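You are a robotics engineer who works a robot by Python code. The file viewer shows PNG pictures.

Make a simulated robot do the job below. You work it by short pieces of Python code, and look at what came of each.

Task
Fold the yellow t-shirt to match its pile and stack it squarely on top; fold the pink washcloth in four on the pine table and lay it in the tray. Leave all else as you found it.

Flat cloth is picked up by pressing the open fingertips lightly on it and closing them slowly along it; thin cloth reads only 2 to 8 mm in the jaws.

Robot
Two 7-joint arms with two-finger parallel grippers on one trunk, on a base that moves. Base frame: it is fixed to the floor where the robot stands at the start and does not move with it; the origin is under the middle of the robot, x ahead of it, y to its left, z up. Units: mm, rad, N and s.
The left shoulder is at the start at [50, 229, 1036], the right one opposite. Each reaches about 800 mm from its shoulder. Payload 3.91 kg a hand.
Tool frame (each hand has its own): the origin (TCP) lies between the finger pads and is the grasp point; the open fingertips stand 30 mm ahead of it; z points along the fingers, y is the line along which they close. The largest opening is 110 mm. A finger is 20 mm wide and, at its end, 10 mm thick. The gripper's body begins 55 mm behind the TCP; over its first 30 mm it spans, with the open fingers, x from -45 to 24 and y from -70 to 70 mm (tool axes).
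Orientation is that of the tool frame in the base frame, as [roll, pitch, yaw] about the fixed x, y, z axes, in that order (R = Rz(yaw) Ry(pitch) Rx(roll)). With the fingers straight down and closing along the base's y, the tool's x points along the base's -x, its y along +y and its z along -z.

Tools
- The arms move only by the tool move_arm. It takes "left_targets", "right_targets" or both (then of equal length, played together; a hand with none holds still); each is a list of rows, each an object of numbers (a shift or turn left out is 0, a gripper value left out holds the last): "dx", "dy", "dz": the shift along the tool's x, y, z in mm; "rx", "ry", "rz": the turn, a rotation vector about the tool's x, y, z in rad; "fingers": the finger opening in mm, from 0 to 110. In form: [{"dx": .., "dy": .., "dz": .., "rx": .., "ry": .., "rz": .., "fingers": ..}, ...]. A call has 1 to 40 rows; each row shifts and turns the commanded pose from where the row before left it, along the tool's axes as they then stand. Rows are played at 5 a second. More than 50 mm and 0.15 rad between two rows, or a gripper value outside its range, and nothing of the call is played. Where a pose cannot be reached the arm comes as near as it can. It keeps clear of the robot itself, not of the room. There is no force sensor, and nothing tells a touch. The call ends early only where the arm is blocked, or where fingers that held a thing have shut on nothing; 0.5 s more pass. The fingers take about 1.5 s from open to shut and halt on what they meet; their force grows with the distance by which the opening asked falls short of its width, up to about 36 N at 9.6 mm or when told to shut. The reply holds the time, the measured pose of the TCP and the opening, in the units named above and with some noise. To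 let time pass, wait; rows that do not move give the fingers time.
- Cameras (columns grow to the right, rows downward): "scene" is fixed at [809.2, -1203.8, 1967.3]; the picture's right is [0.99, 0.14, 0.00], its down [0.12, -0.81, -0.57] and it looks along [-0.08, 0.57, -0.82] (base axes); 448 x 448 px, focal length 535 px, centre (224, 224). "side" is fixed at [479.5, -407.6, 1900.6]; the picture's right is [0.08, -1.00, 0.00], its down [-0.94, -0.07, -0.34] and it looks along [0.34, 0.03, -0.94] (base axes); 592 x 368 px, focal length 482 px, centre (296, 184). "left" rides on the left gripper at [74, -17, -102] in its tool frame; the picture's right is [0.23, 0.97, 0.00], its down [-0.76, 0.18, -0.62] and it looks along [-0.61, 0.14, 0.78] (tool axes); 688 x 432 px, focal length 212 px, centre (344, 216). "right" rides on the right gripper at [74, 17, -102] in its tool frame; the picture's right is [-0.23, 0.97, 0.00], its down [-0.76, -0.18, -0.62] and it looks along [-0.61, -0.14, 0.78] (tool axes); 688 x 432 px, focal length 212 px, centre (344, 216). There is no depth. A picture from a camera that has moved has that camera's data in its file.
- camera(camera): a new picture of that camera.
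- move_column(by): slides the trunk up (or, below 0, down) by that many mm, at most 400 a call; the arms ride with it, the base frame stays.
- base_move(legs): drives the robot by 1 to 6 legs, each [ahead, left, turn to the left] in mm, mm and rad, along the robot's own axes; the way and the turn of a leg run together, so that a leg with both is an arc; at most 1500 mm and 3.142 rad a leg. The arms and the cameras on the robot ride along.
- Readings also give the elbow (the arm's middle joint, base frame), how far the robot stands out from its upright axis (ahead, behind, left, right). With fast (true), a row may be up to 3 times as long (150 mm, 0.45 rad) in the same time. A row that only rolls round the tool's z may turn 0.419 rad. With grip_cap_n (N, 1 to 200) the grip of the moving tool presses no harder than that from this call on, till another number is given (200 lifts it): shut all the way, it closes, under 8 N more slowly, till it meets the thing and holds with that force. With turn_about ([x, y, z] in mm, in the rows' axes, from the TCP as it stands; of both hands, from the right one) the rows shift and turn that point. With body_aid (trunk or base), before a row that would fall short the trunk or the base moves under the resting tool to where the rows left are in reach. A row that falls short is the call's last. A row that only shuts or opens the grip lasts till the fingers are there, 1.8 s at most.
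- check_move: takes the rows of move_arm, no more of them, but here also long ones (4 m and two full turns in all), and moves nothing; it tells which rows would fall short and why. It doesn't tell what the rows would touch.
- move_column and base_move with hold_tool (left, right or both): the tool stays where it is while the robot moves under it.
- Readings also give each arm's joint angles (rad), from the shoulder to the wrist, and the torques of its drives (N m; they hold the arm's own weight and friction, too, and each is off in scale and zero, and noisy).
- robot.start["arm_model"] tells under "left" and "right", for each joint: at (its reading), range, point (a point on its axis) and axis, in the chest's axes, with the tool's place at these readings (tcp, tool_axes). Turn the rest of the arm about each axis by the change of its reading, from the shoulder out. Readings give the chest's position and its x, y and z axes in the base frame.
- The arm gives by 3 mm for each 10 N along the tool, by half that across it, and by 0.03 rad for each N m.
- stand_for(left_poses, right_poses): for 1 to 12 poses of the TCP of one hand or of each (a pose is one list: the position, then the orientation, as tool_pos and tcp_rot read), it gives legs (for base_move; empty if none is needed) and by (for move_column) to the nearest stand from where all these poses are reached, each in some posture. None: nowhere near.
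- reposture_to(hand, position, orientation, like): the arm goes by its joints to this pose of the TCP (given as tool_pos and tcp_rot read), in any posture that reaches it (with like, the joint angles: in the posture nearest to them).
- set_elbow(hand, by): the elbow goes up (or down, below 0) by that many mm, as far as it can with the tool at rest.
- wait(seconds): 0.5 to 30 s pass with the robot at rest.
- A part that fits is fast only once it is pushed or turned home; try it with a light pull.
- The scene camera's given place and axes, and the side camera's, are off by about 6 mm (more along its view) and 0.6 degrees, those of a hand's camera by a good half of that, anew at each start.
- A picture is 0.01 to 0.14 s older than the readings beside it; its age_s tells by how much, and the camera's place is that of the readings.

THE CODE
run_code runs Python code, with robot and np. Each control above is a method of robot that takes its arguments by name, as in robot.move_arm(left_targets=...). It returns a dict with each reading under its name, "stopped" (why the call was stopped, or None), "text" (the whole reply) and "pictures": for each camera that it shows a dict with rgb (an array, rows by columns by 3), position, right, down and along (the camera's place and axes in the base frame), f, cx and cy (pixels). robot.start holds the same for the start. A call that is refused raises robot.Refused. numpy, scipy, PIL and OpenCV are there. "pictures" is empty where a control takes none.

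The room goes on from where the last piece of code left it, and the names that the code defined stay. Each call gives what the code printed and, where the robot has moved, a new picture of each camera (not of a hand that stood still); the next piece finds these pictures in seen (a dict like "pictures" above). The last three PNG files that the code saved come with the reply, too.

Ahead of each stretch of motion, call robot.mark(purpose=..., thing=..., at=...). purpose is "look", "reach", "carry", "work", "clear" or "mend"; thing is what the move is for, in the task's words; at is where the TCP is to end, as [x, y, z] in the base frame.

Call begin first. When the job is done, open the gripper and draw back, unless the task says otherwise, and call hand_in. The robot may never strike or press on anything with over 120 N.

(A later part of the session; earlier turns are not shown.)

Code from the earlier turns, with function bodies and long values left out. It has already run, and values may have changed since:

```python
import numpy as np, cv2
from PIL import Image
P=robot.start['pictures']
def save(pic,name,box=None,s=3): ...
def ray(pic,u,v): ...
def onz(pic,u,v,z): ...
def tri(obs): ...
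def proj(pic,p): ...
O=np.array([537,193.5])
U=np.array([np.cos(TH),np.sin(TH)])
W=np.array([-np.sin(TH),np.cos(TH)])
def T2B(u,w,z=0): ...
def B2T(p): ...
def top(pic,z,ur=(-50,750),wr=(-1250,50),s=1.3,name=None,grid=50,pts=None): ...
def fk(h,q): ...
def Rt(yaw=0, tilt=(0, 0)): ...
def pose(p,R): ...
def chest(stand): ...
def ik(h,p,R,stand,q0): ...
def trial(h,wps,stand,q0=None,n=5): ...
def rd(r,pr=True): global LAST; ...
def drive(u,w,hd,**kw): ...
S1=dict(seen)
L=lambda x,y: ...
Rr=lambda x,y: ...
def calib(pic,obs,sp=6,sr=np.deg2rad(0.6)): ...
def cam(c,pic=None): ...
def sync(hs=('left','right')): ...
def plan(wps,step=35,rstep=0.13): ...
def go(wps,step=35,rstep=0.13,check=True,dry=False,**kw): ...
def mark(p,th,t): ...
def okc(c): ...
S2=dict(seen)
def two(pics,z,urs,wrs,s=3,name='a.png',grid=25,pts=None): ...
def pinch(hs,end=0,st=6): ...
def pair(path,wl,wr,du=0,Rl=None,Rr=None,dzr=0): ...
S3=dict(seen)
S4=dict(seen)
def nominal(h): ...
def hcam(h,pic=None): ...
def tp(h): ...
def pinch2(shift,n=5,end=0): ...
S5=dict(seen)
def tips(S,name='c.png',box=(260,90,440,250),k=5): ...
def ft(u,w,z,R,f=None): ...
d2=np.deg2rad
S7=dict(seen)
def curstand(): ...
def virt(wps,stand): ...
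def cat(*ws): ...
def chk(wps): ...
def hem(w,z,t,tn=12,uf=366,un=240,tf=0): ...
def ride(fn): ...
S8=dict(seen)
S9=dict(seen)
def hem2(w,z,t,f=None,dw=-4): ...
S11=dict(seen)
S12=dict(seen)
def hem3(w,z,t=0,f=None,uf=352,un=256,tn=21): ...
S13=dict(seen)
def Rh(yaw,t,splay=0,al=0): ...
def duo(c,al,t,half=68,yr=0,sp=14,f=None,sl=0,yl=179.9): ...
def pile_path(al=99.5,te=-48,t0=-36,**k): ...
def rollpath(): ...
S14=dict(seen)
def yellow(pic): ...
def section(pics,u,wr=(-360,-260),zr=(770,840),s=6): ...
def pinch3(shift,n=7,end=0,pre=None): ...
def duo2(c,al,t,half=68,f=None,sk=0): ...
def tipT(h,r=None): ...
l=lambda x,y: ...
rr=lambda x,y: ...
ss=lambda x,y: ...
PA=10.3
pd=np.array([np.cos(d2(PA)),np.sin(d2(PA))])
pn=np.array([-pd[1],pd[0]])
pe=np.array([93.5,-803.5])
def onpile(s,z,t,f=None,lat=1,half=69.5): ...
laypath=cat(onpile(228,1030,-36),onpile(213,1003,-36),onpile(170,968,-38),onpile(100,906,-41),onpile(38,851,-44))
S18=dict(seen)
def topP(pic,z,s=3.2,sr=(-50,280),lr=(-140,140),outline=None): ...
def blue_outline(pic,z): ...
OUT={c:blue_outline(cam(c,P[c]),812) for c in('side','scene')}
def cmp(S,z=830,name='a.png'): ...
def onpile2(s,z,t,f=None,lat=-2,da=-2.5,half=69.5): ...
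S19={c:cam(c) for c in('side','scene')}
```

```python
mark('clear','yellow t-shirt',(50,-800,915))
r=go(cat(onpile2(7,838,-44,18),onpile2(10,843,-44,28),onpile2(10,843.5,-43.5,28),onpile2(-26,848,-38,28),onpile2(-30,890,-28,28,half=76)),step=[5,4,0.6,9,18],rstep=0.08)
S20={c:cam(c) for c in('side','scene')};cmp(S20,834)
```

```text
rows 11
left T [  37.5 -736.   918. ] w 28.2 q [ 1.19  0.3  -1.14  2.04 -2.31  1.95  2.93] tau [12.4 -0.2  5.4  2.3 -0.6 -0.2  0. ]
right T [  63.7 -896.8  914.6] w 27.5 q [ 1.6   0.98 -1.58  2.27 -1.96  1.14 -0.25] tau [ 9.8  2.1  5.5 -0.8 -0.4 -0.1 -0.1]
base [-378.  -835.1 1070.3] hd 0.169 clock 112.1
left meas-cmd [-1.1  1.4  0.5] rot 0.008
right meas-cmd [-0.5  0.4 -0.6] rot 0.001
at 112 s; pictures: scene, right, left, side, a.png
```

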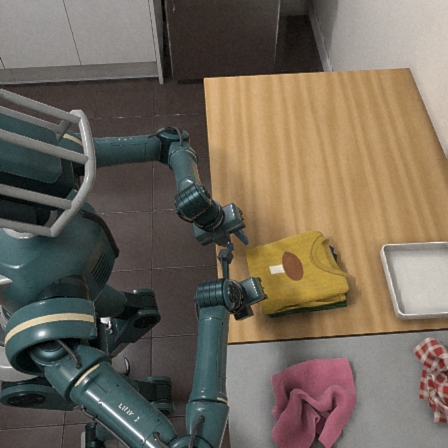

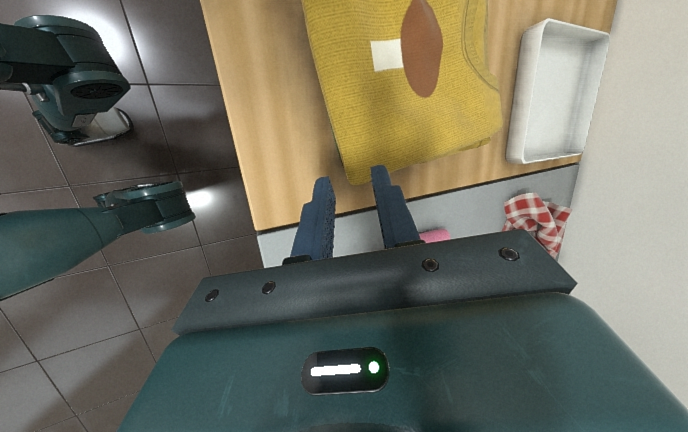

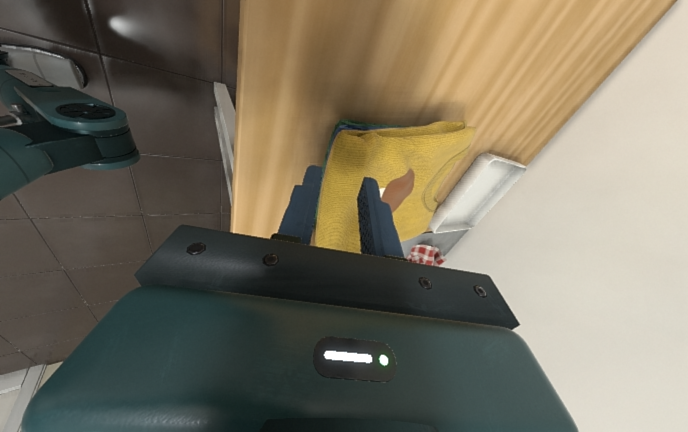

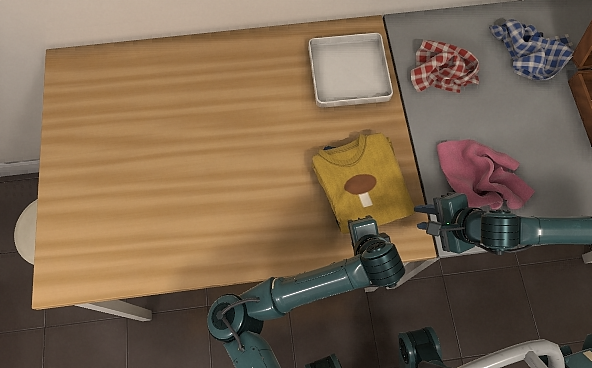

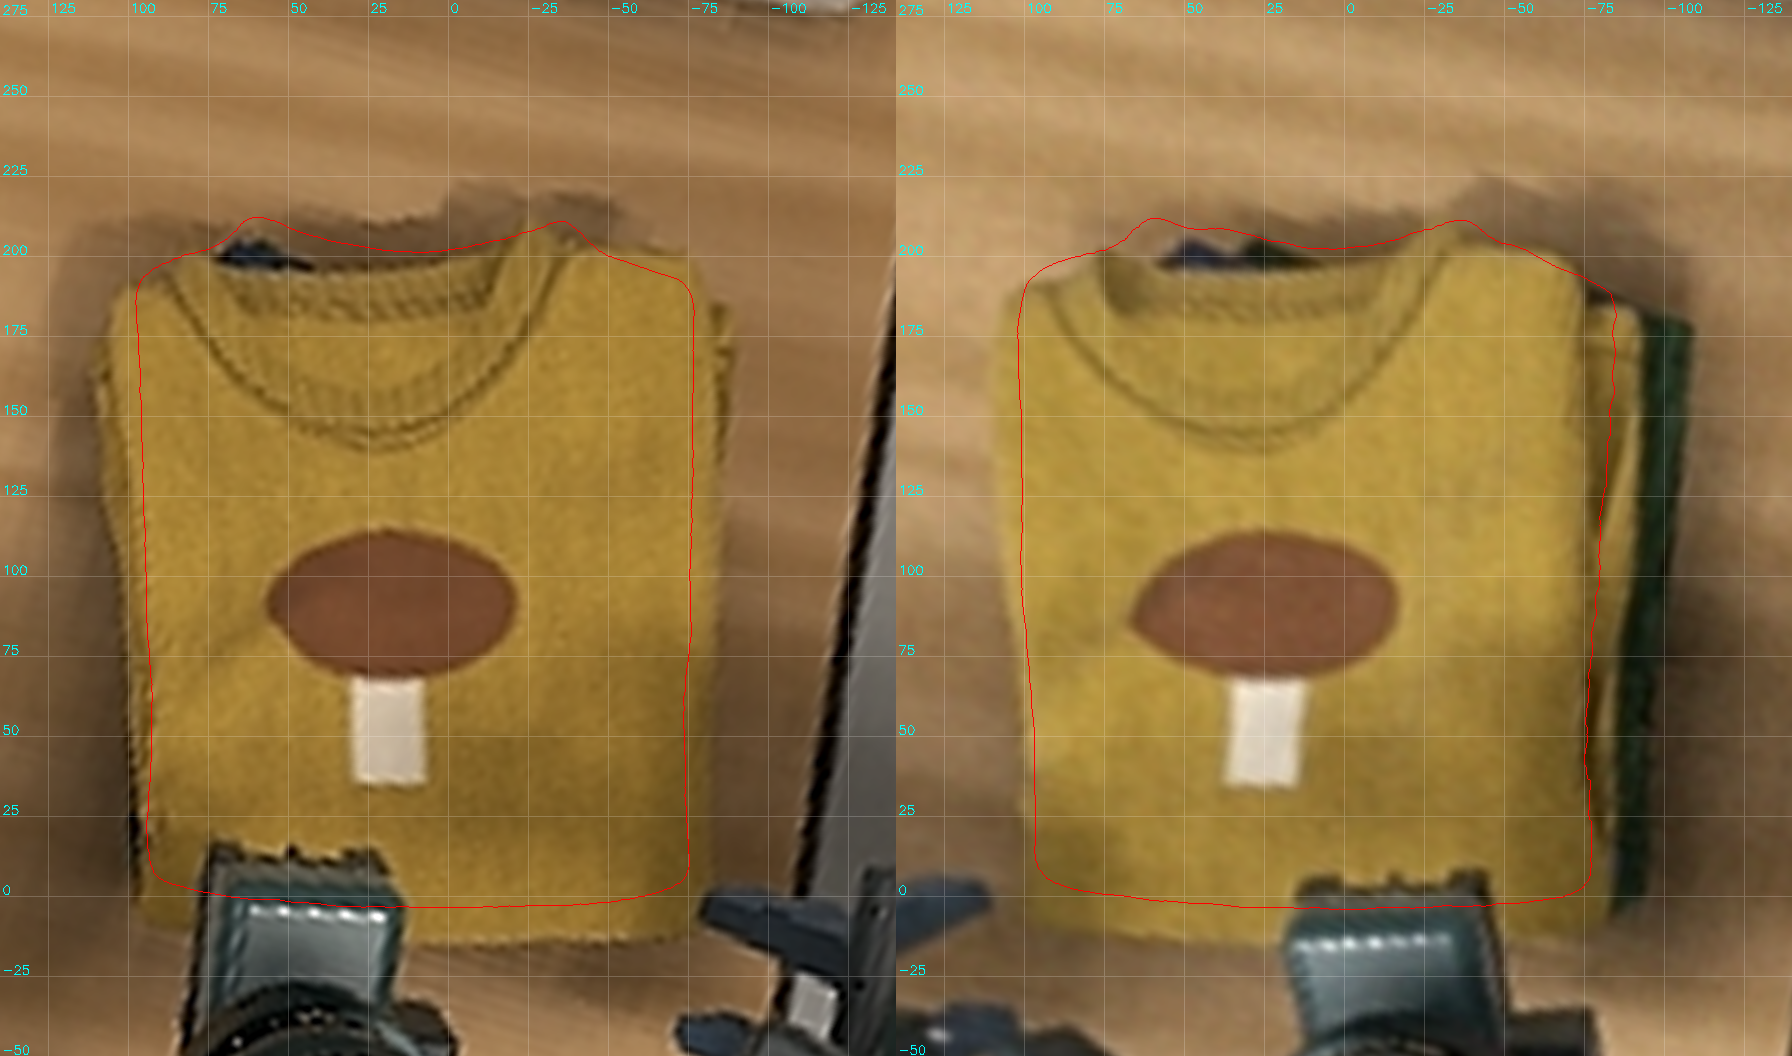

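```python
def stack(c,n=12):
    return np.mean([np.asarray(robot.camera(camera=c)['pictures'][c]['rgb'],float) for _ in range(n)],0)
def zoom(rgb,box,k,gain=1.0):
    a=np.asarray(rgb,float)[box[1]:box[3],box[0]:box[2]]
    a=cv2.resize(a,None,fx=k,fy=k,interpolation=cv2.INTER_CUBIC)
    b=cv2.GaussianBlur(a,(0,0),k*1.2);a=a+(a-b)*0.8
    return np.clip(a*gain,0,255).astype(np.uint8)
sideavg=np.mean([np.asarray(x['side']['rgb'],float) for x in (P,S1,S2,S3,S4,S5,S7,S9,S11,S12,S13,S14)],0)
sceneavg=np.mean([np.asarray(x['scene']['rgb'],float) for x in (P,S1,S2,S3,S4,S5,S7,S9,S11,S12,S13,S14)],0)
Image.fromarray(zoom(sideavg,(425,125,545,225),12,1.25)).save('a.png')
Image.fromarray(zoom(sceneavg,(258,348,368,448),12,1.1)).save('b.png')
Image.fromarray(np.hstack([zoom(S8['left']['rgb'],(558,280,688,390),7),zoom(S1['right']['rgb'],(0,130,140,240),7)])).save('c.png')
```

```text
at 112 s; pictures: a.png, b.png, c.png
```

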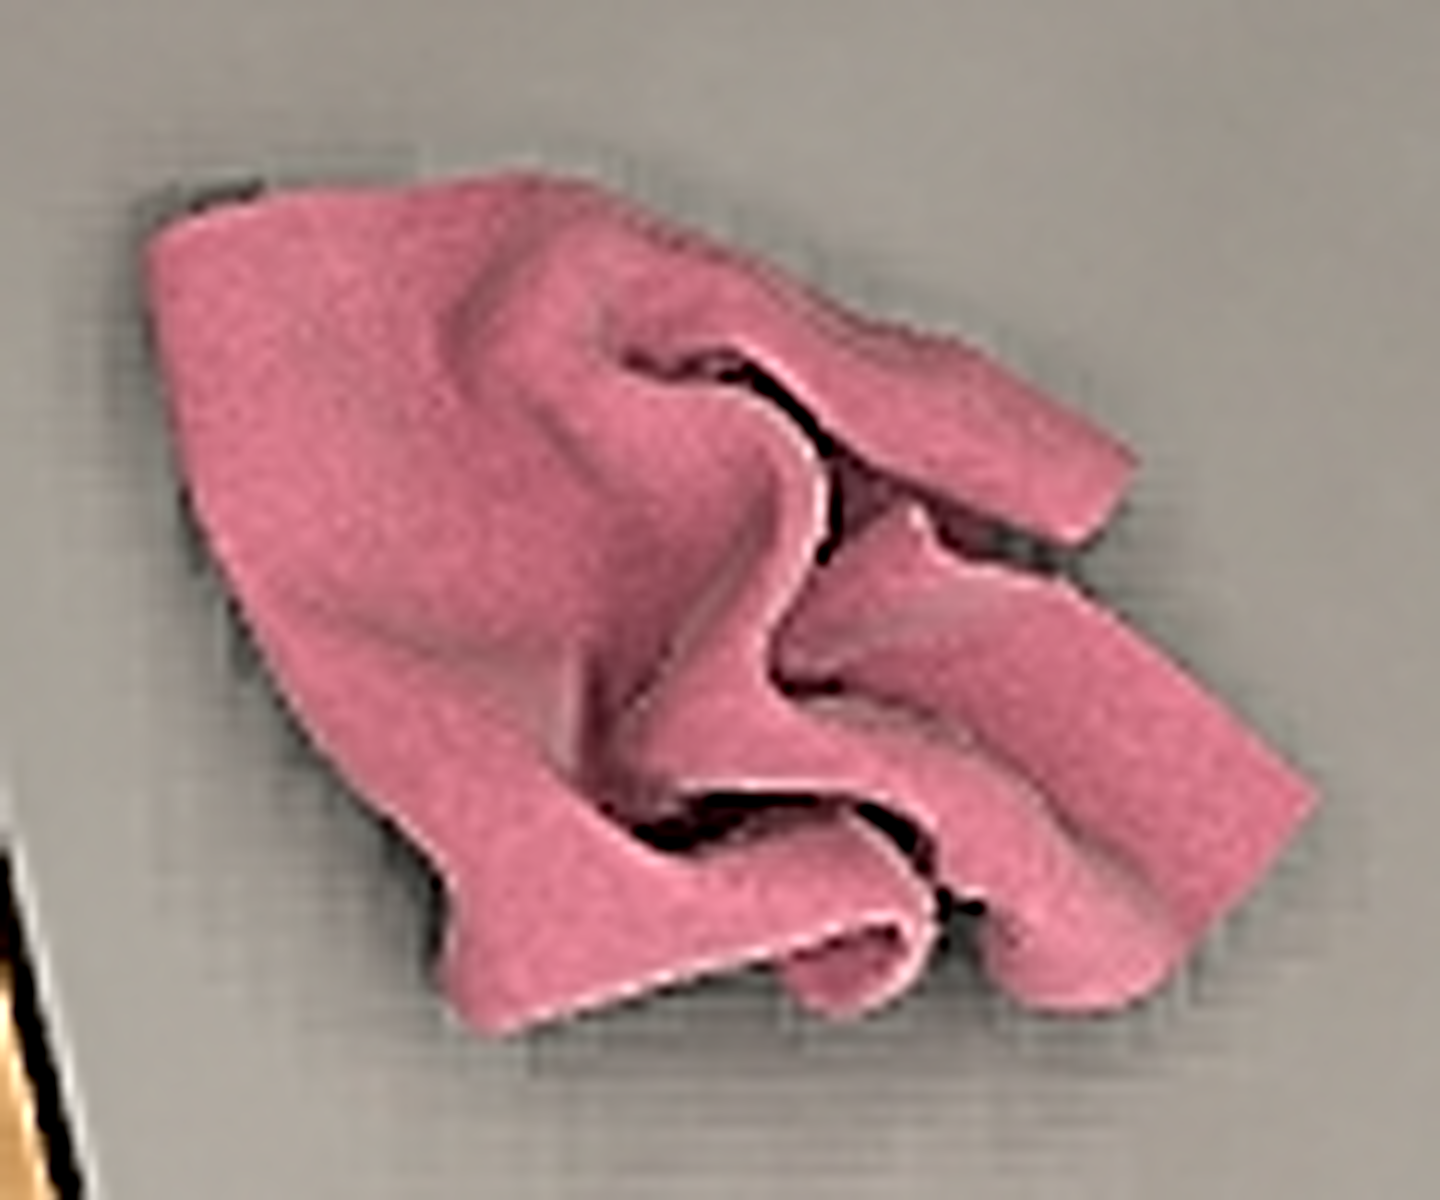

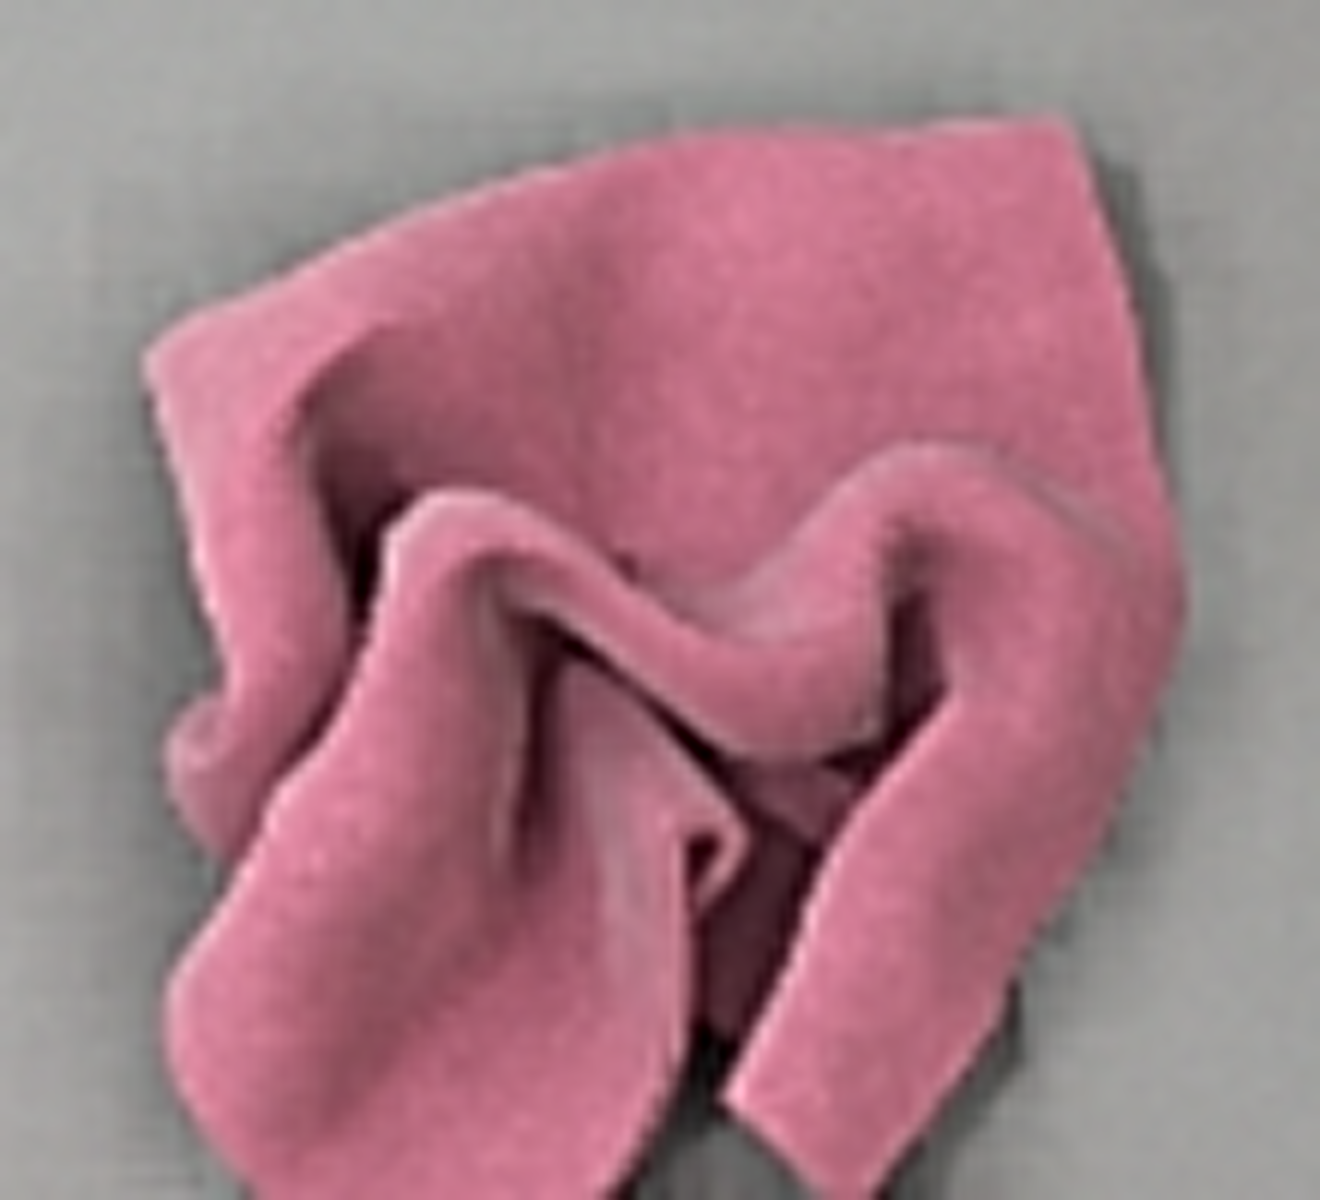

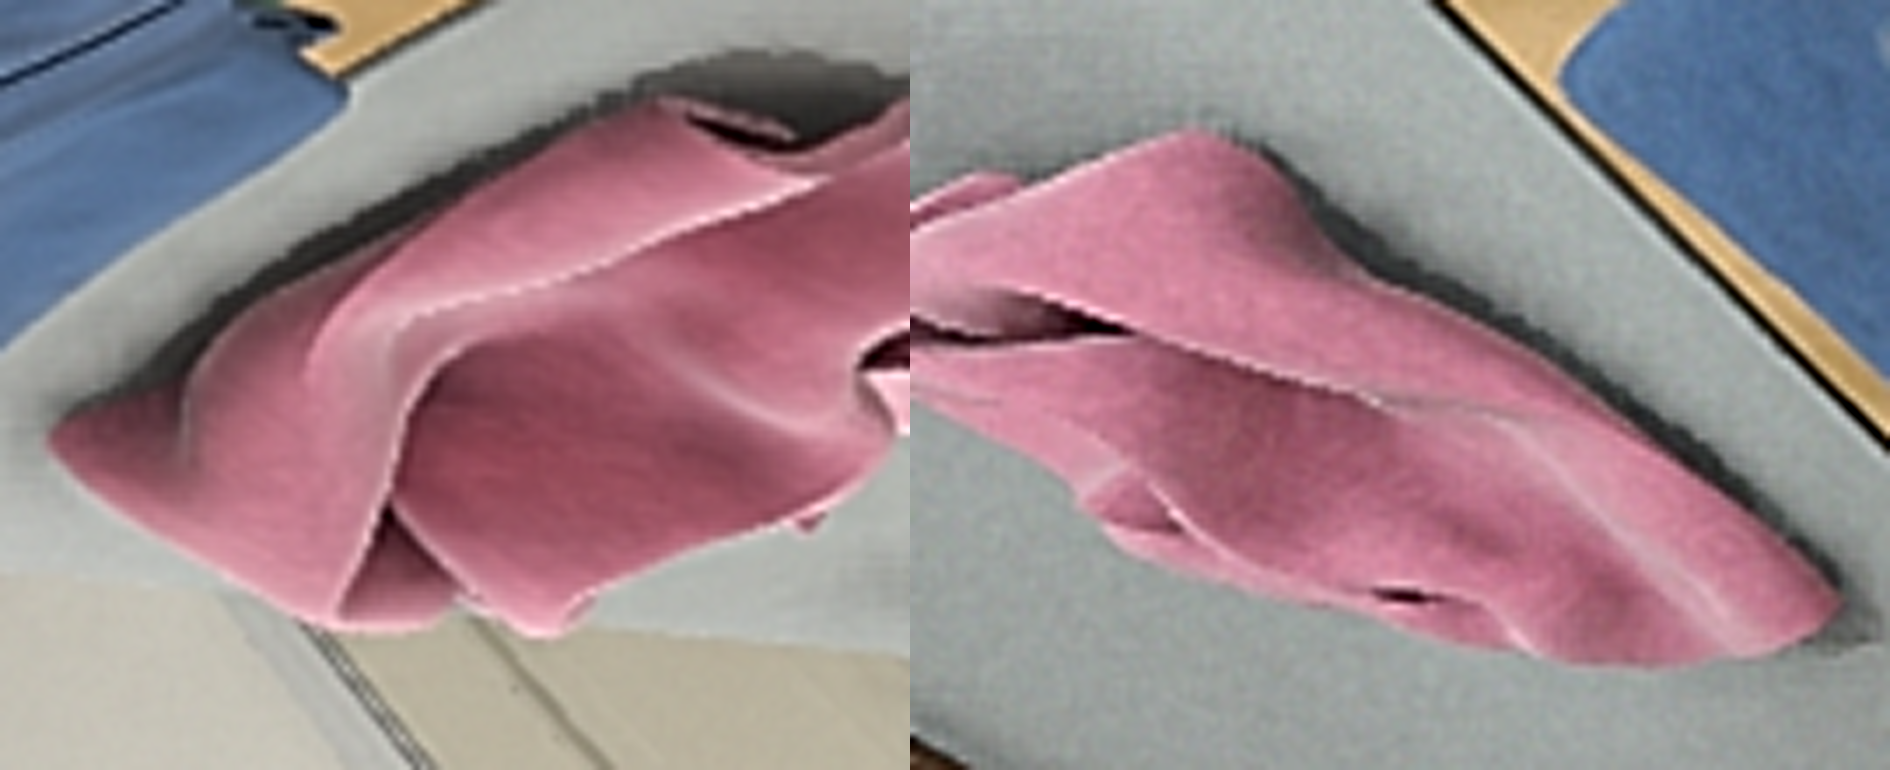

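```python
sd=cam('side',P['side'])
A0=B2T(onz(sd,425+1315/12,125+795/12,785));print(A0,B2T(onz(sd,425+1060/12,125+580/12,790)),B2T(onz(sd,425+1180/12,125+960/12,787)))
sync()
wps={'left':[ft(70,-700,930,Rh(179.9,-18,0,35)),ft(100,-640,950,Rh(179.9,-8,0,-28)),ft(130,-590,960,Rh(90,0),60)],
     'right':[ft(90,-990,920,Rh(-60,0,18),34),ft(115,-1110,905,Rh(-30,0,6),34),ft(A0[0]+7,A0[1]+15,835,Rh(-3,0),34)]}
mark('reach','pink washcloth',(A0[0]+7,A0[1]+15,813))
r=go(wps,step=35,rstep=0.14)
```

```text
[  128.2 -1194.6   785. ] [  177.9 -1153.3   790. ] [   97.1 -1157.    787. ]
rows 24
left T [ 129.8 -590.   990.6] w 60.2 q [ 1.72  0.48 -1.45  1.29 -1.5   1.79 -0.91] tau [16.3  0.2  6.   0.5 -0.   0.   0. ]
right T [  134.5 -1179.3   866.5] w 33.7 q [ 1.65  1.26 -1.71  1.63 -1.55  1.5  -2.55] tau [ 9.5  0.9  5.2 -1.1 -0.1  0.3 -0.1]
base [-378.  -835.1 1069.9] hd 0.169 clock 118.0
left meas-cmd [-0.2 -0.   0.6] rot 0.011
right meas-cmd [-0.8  0.3  1.5] rot 0.009
at 118 s; pictures: scene, right, left, side
```

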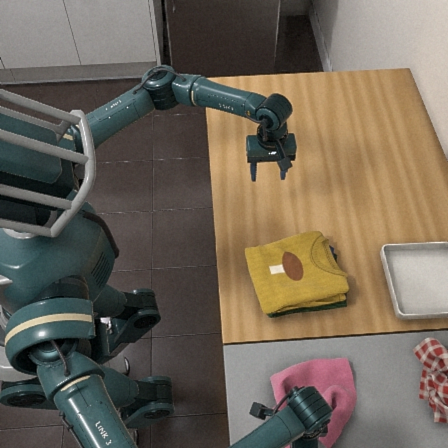

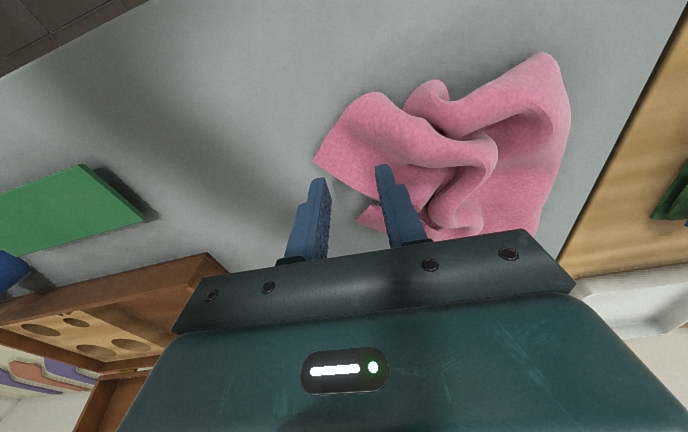

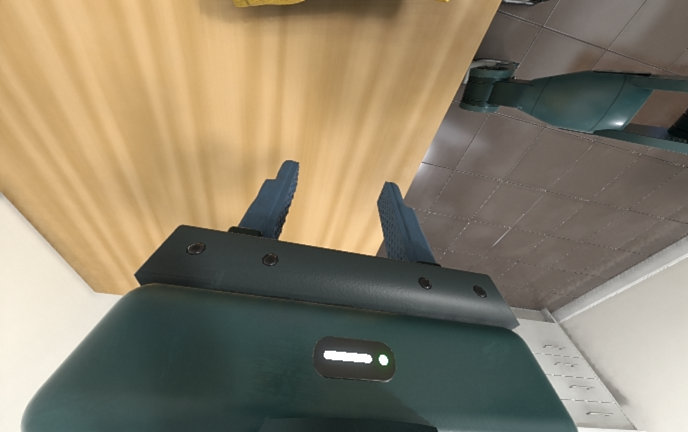

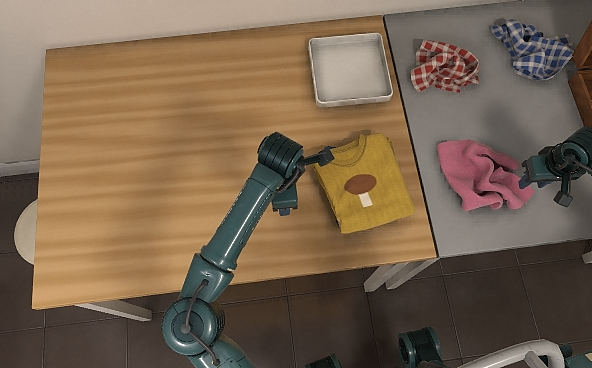

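```python
S21=dict(seen);cr=hcam('right',S21['right'])
Image.fromarray(zoom(cr['rgb'],(290,40,590,260),5)).save('a.png')
two([cr,cam('side',P['side'])],785,[(50,300)]*2,[(-1250,-970)]*2,s=3.2,name='b.png',pts=[(135,-1180)])
print(tri([(cr,313.5,161),(sd,425+1315/12,125+795/12)]),B2T(tri([(cr,313.5,161),(sd,425+1315/12,125+795/12)])[0]))
```

```text
(array([ 929.3, -974.6,  737.2]), [4.2, 4.2]) [  145.1 -1223.7   737.2]
at 118 s; pictures: a.png, b.png
```

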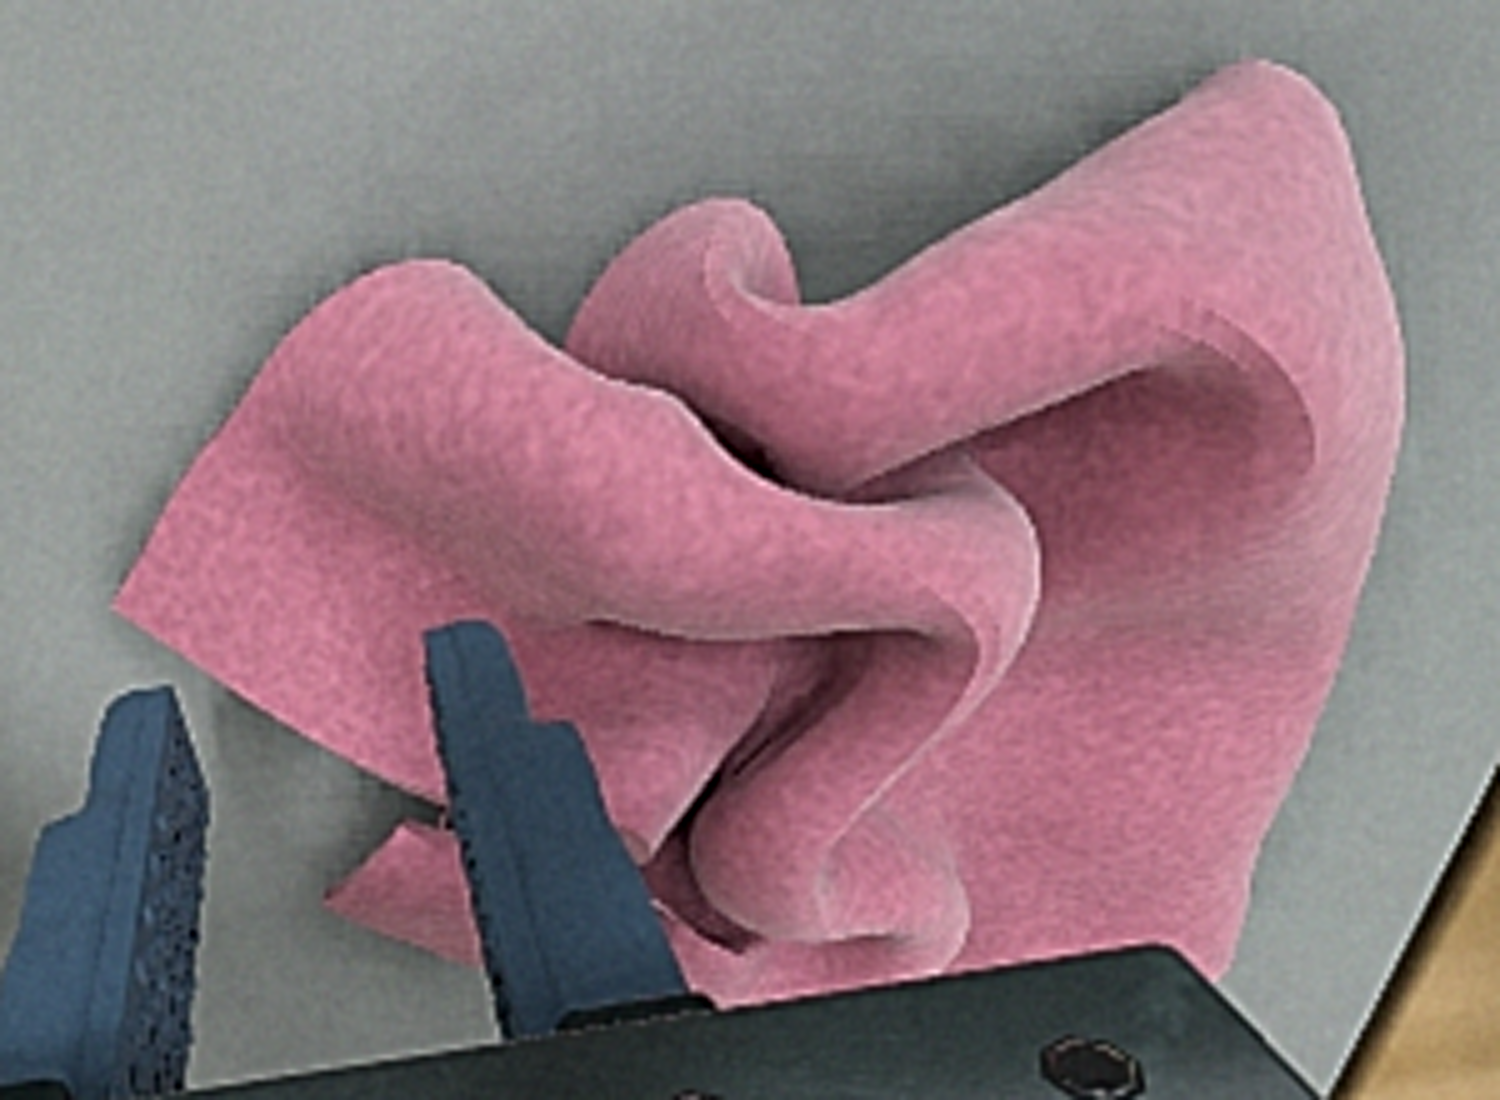

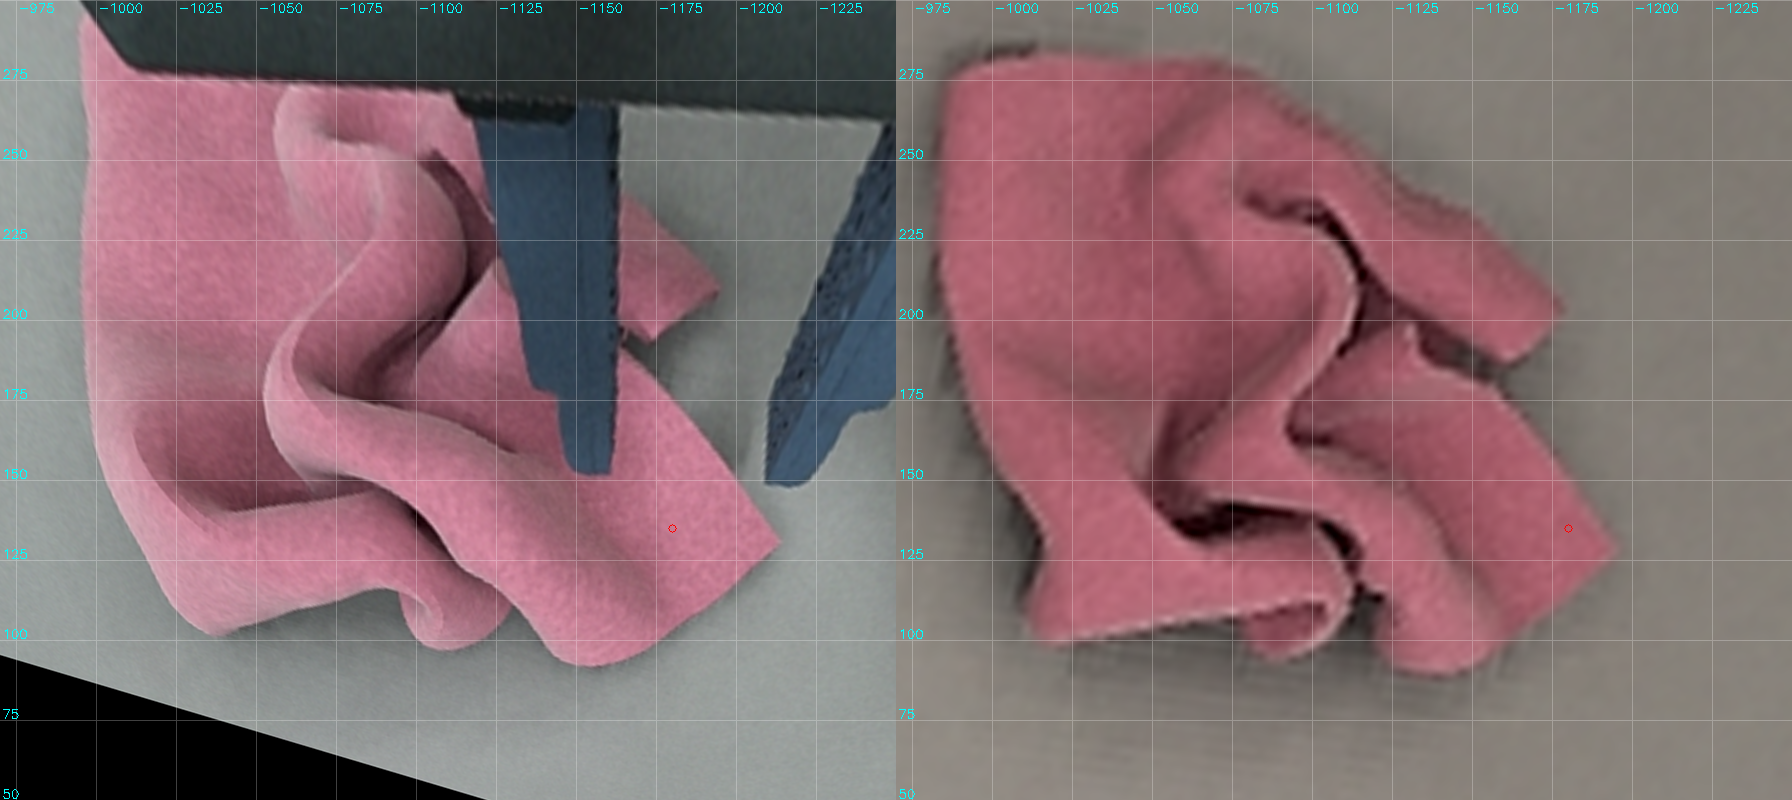

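```python
sync(['right'])
Rc=Rh(-3,0)
r=go({'right':[ft(132,-1188,800,Rc),ft(132,-1188,781,Rc)]},step=[16,6])
```

```text
rows 6
left T [ 129.2 -589.9  991.1] w 60.2 q [ 1.72  0.48 -1.45  1.29 -1.51  1.79 -0.91] tau [16.   0.   6.   0.5 -0.  -0.1  0. ]
right T [  132.  -1187.9   814. ] w 33.7 q [ 1.54  1.25 -1.74  1.6  -1.59  1.38 -2.57] tau [ 6.3  1.   3.9 -1.4 -0.2 -0.2 -0.2]
base [-378.  -835.2 1070.2] hd 0.169 clock 119.4
right meas-cmd [-0.   0.1  3. ] rot 0.007
at 119 s; pictures: scene, right, side
```

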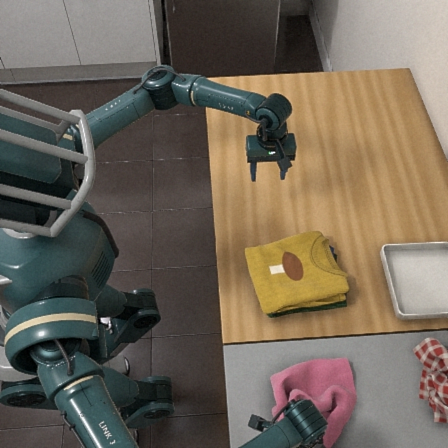

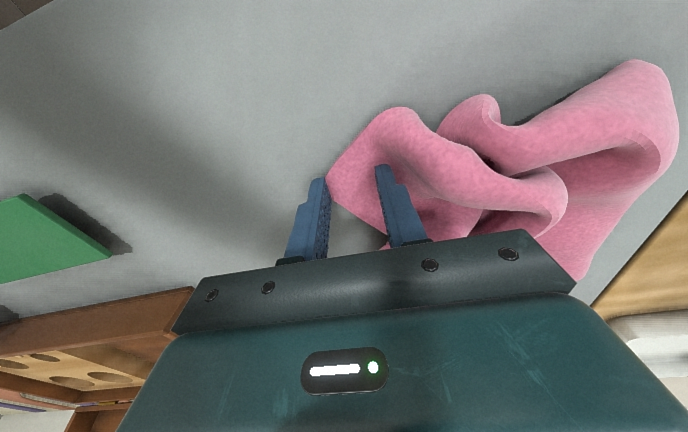

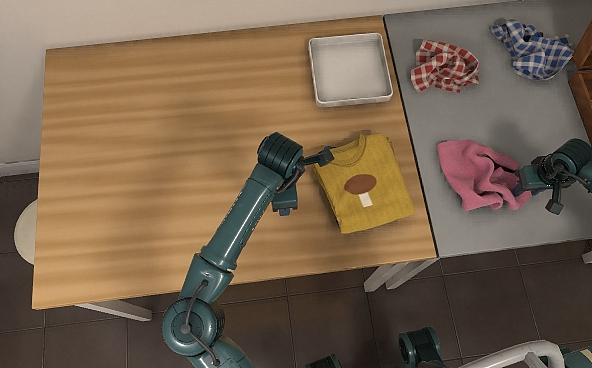

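```python
r=pinch2({'right':(0,8)},n=7)
Image.fromarray(zoom(hcam('right')['rgb'],(270,80,470,260),6)).save('a.png')
```

```text
left T [ 129.4 -590.   990.9] w 60.2 q [ 1.72  0.48 -1.45  1.29 -1.5   1.79 -0.91] tau [16.1 -0.   6.2  0.3 -0.   0.   0. ]
right T [  132.1 -1180.8   813.6] w 5.8 q [ 1.54  1.24 -1.74  1.61 -1.59  1.37 -2.56] tau [ 6.4  0.6  3.5 -0.6  0.2  0.1 -0.1]
base [-378.  -835.2 1070. ] hd 0.169 clock 121.3
at 121 s; pictures: scene, right, side, a.png
```

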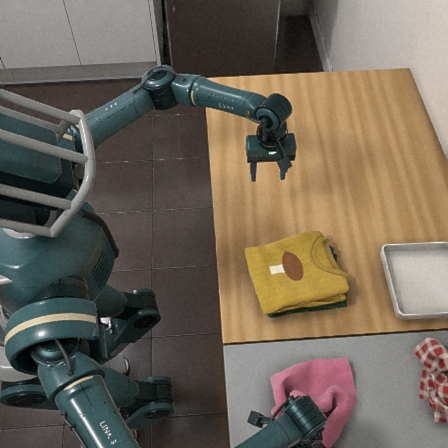

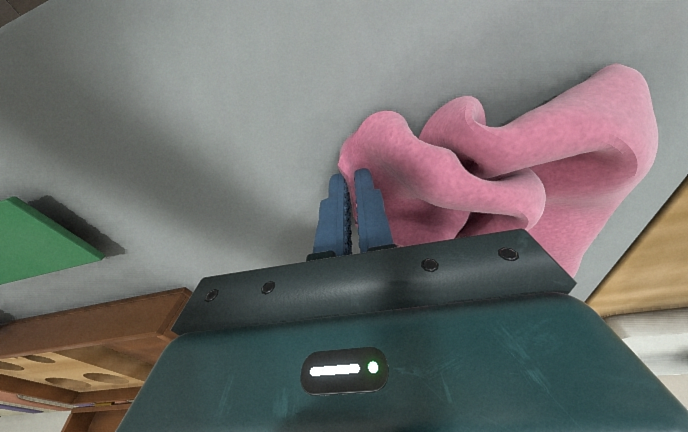

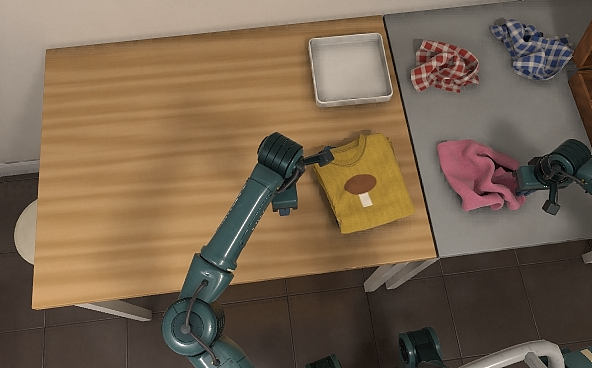

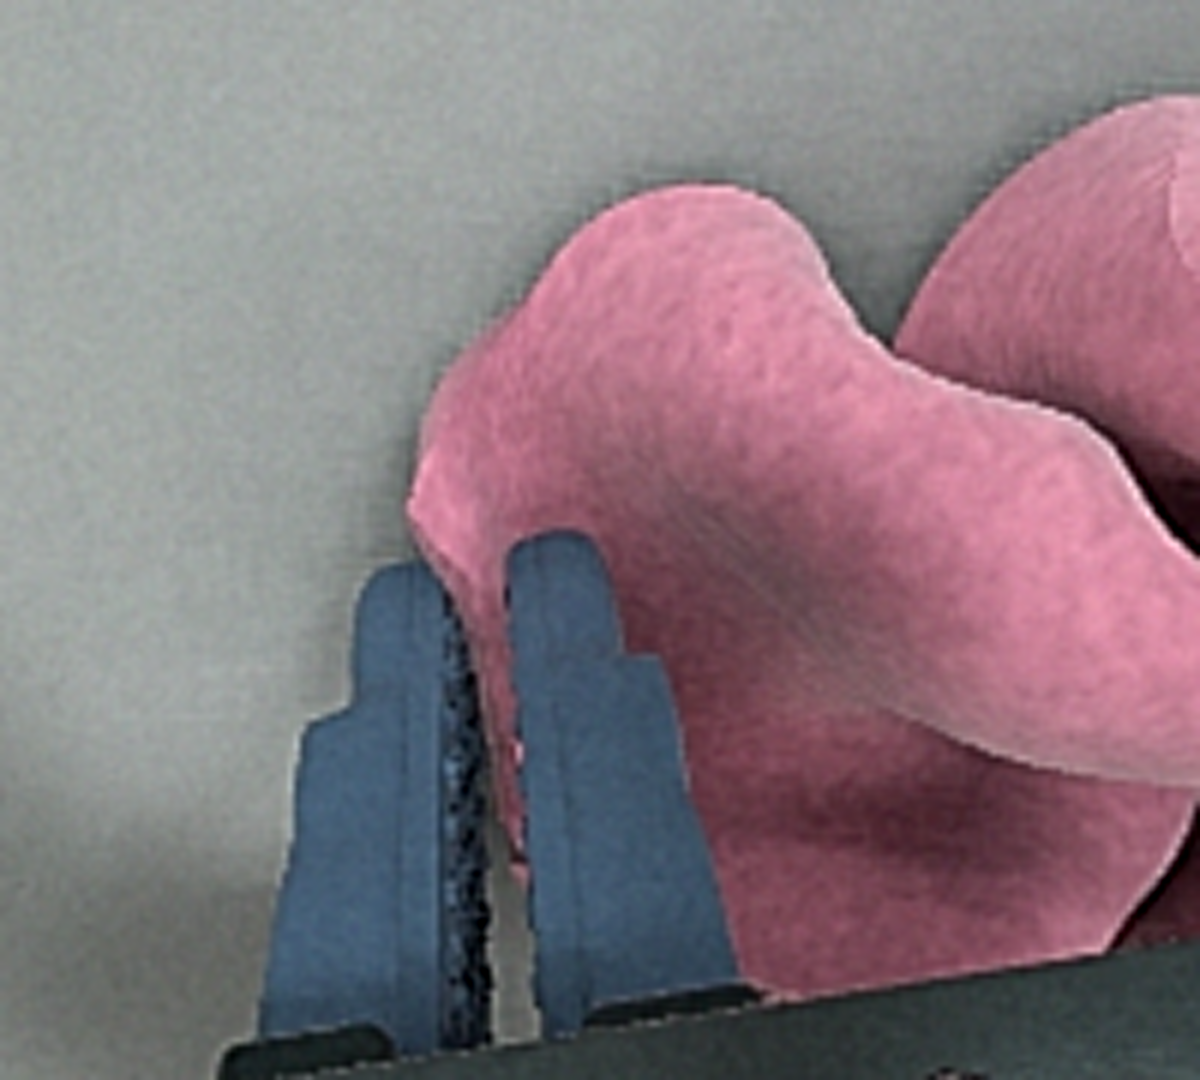

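```python
mark('carry','pink washcloth',(200,-520,1270))
Ru=lambda a,yaw=-3:Rh(yaw,0,a)
r=go({'right':[ft(132,-1176,810,Ru(0)),ft(140,-1140,950,Ru(10)),ft(165,-1090,1165,Ru(35))]},step=[12,28,32])
r=ride(lambda:robot.move_column(by=110))
print(tipT('right'))
```

```text
rows 15
left T [ 129.7 -590.4  990.5] w 60.2 q [ 1.72  0.48 -1.45  1.29 -1.5   1.79 -0.91] tau [16.3  0.3  6.   0.4 -0.   0.  -0. ]
right T [  148.  -1089.   1188.1] w 5.4 q [ 2.14  1.04 -1.39  1.69 -1.65  1.78 -2.32] tau [ 8.6 -1.9  4.2 -2.5 -0.5 -0.2 -0.1]
base [-378.  -835.1 1069.5] hd 0.169 clock 125.3
right meas-cmd [ 0.2  1.  -1.5] rot 0.007
left T [ 129.7 -590.  1099.5] w 60.2 q [ 1.72  0.48 -1.45  1.29 -1.5   1.79 -0.91] tau [16.9 -0.4  6.1  0.1  0.   0.1 -0. ]
right T [  148.7 -1089.3  1296.7] w 5.4 q [ 2.17  1.04 -1.43  1.69 -1.63  1.76 -2.32] tau [ 9.5 -2.7  4.5 -3.  -0.4 -0.1 -0.2]
base [-378.  -835.1 1179.1] hd 0.169 clock 127.3
left meas-cmd [-0.5 -0.  -0.1]
right meas-cmd [ 0.7  0.6 -2.5]
[  165.8 -1089.4  1272.1]
at 127 s; pictures: scene, right, left, side
```

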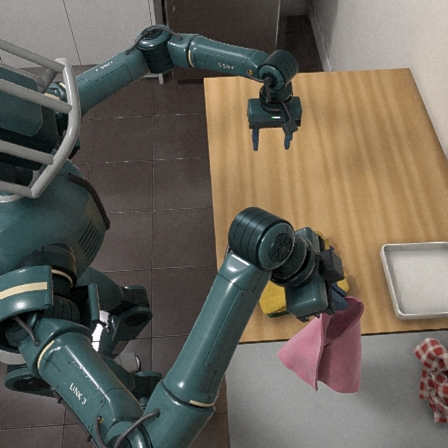

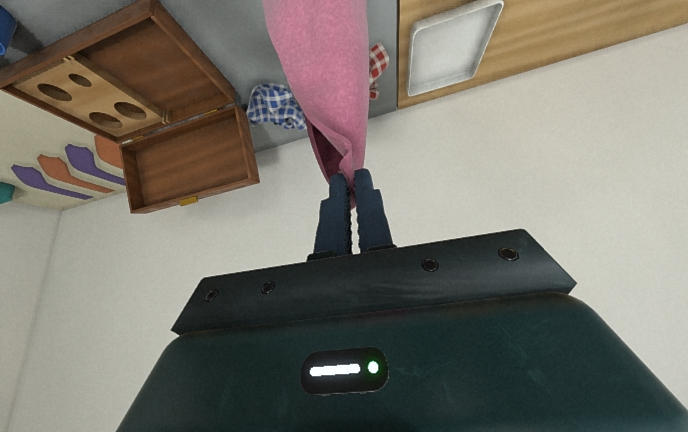

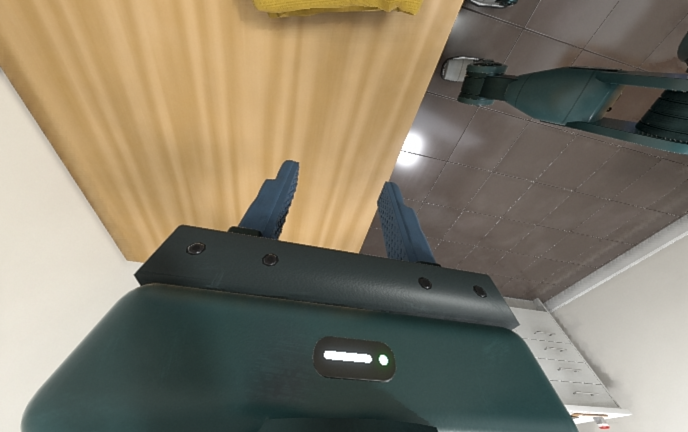

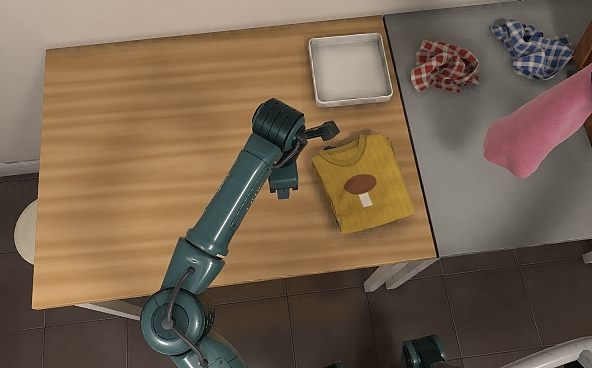

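```python
S22={c:cam(c) for c in('side','scene')}
Image.fromarray(zoom(S22['scene']['rgb'],(265,280,385,400),10)).save('a.png')
Image.fromarray(zoom(S22['side']['rgb'],(470,55,592,190),8,1.2)).save('b.png')
for z in (1270,1100,1000,950,900,850):print(z,proj(S22['scene'],T2B(166,-1089,z)),proj(S22['side'],T2B(166,-1089,z)))
```

```text
1270 [345.2 308.9] [610.2  72.3]
1100 [327.  354.2] [552.9 123.5]
1000 [318.8 374.7] [528.  145.8]
950 [315.2 383.8] [517.3 155.4]
900 [311.8 392.1] [507.5 164.1]
850 [308.8 399.8] [498.6 172.1]
at 130 s; pictures: a.png, b.png
```

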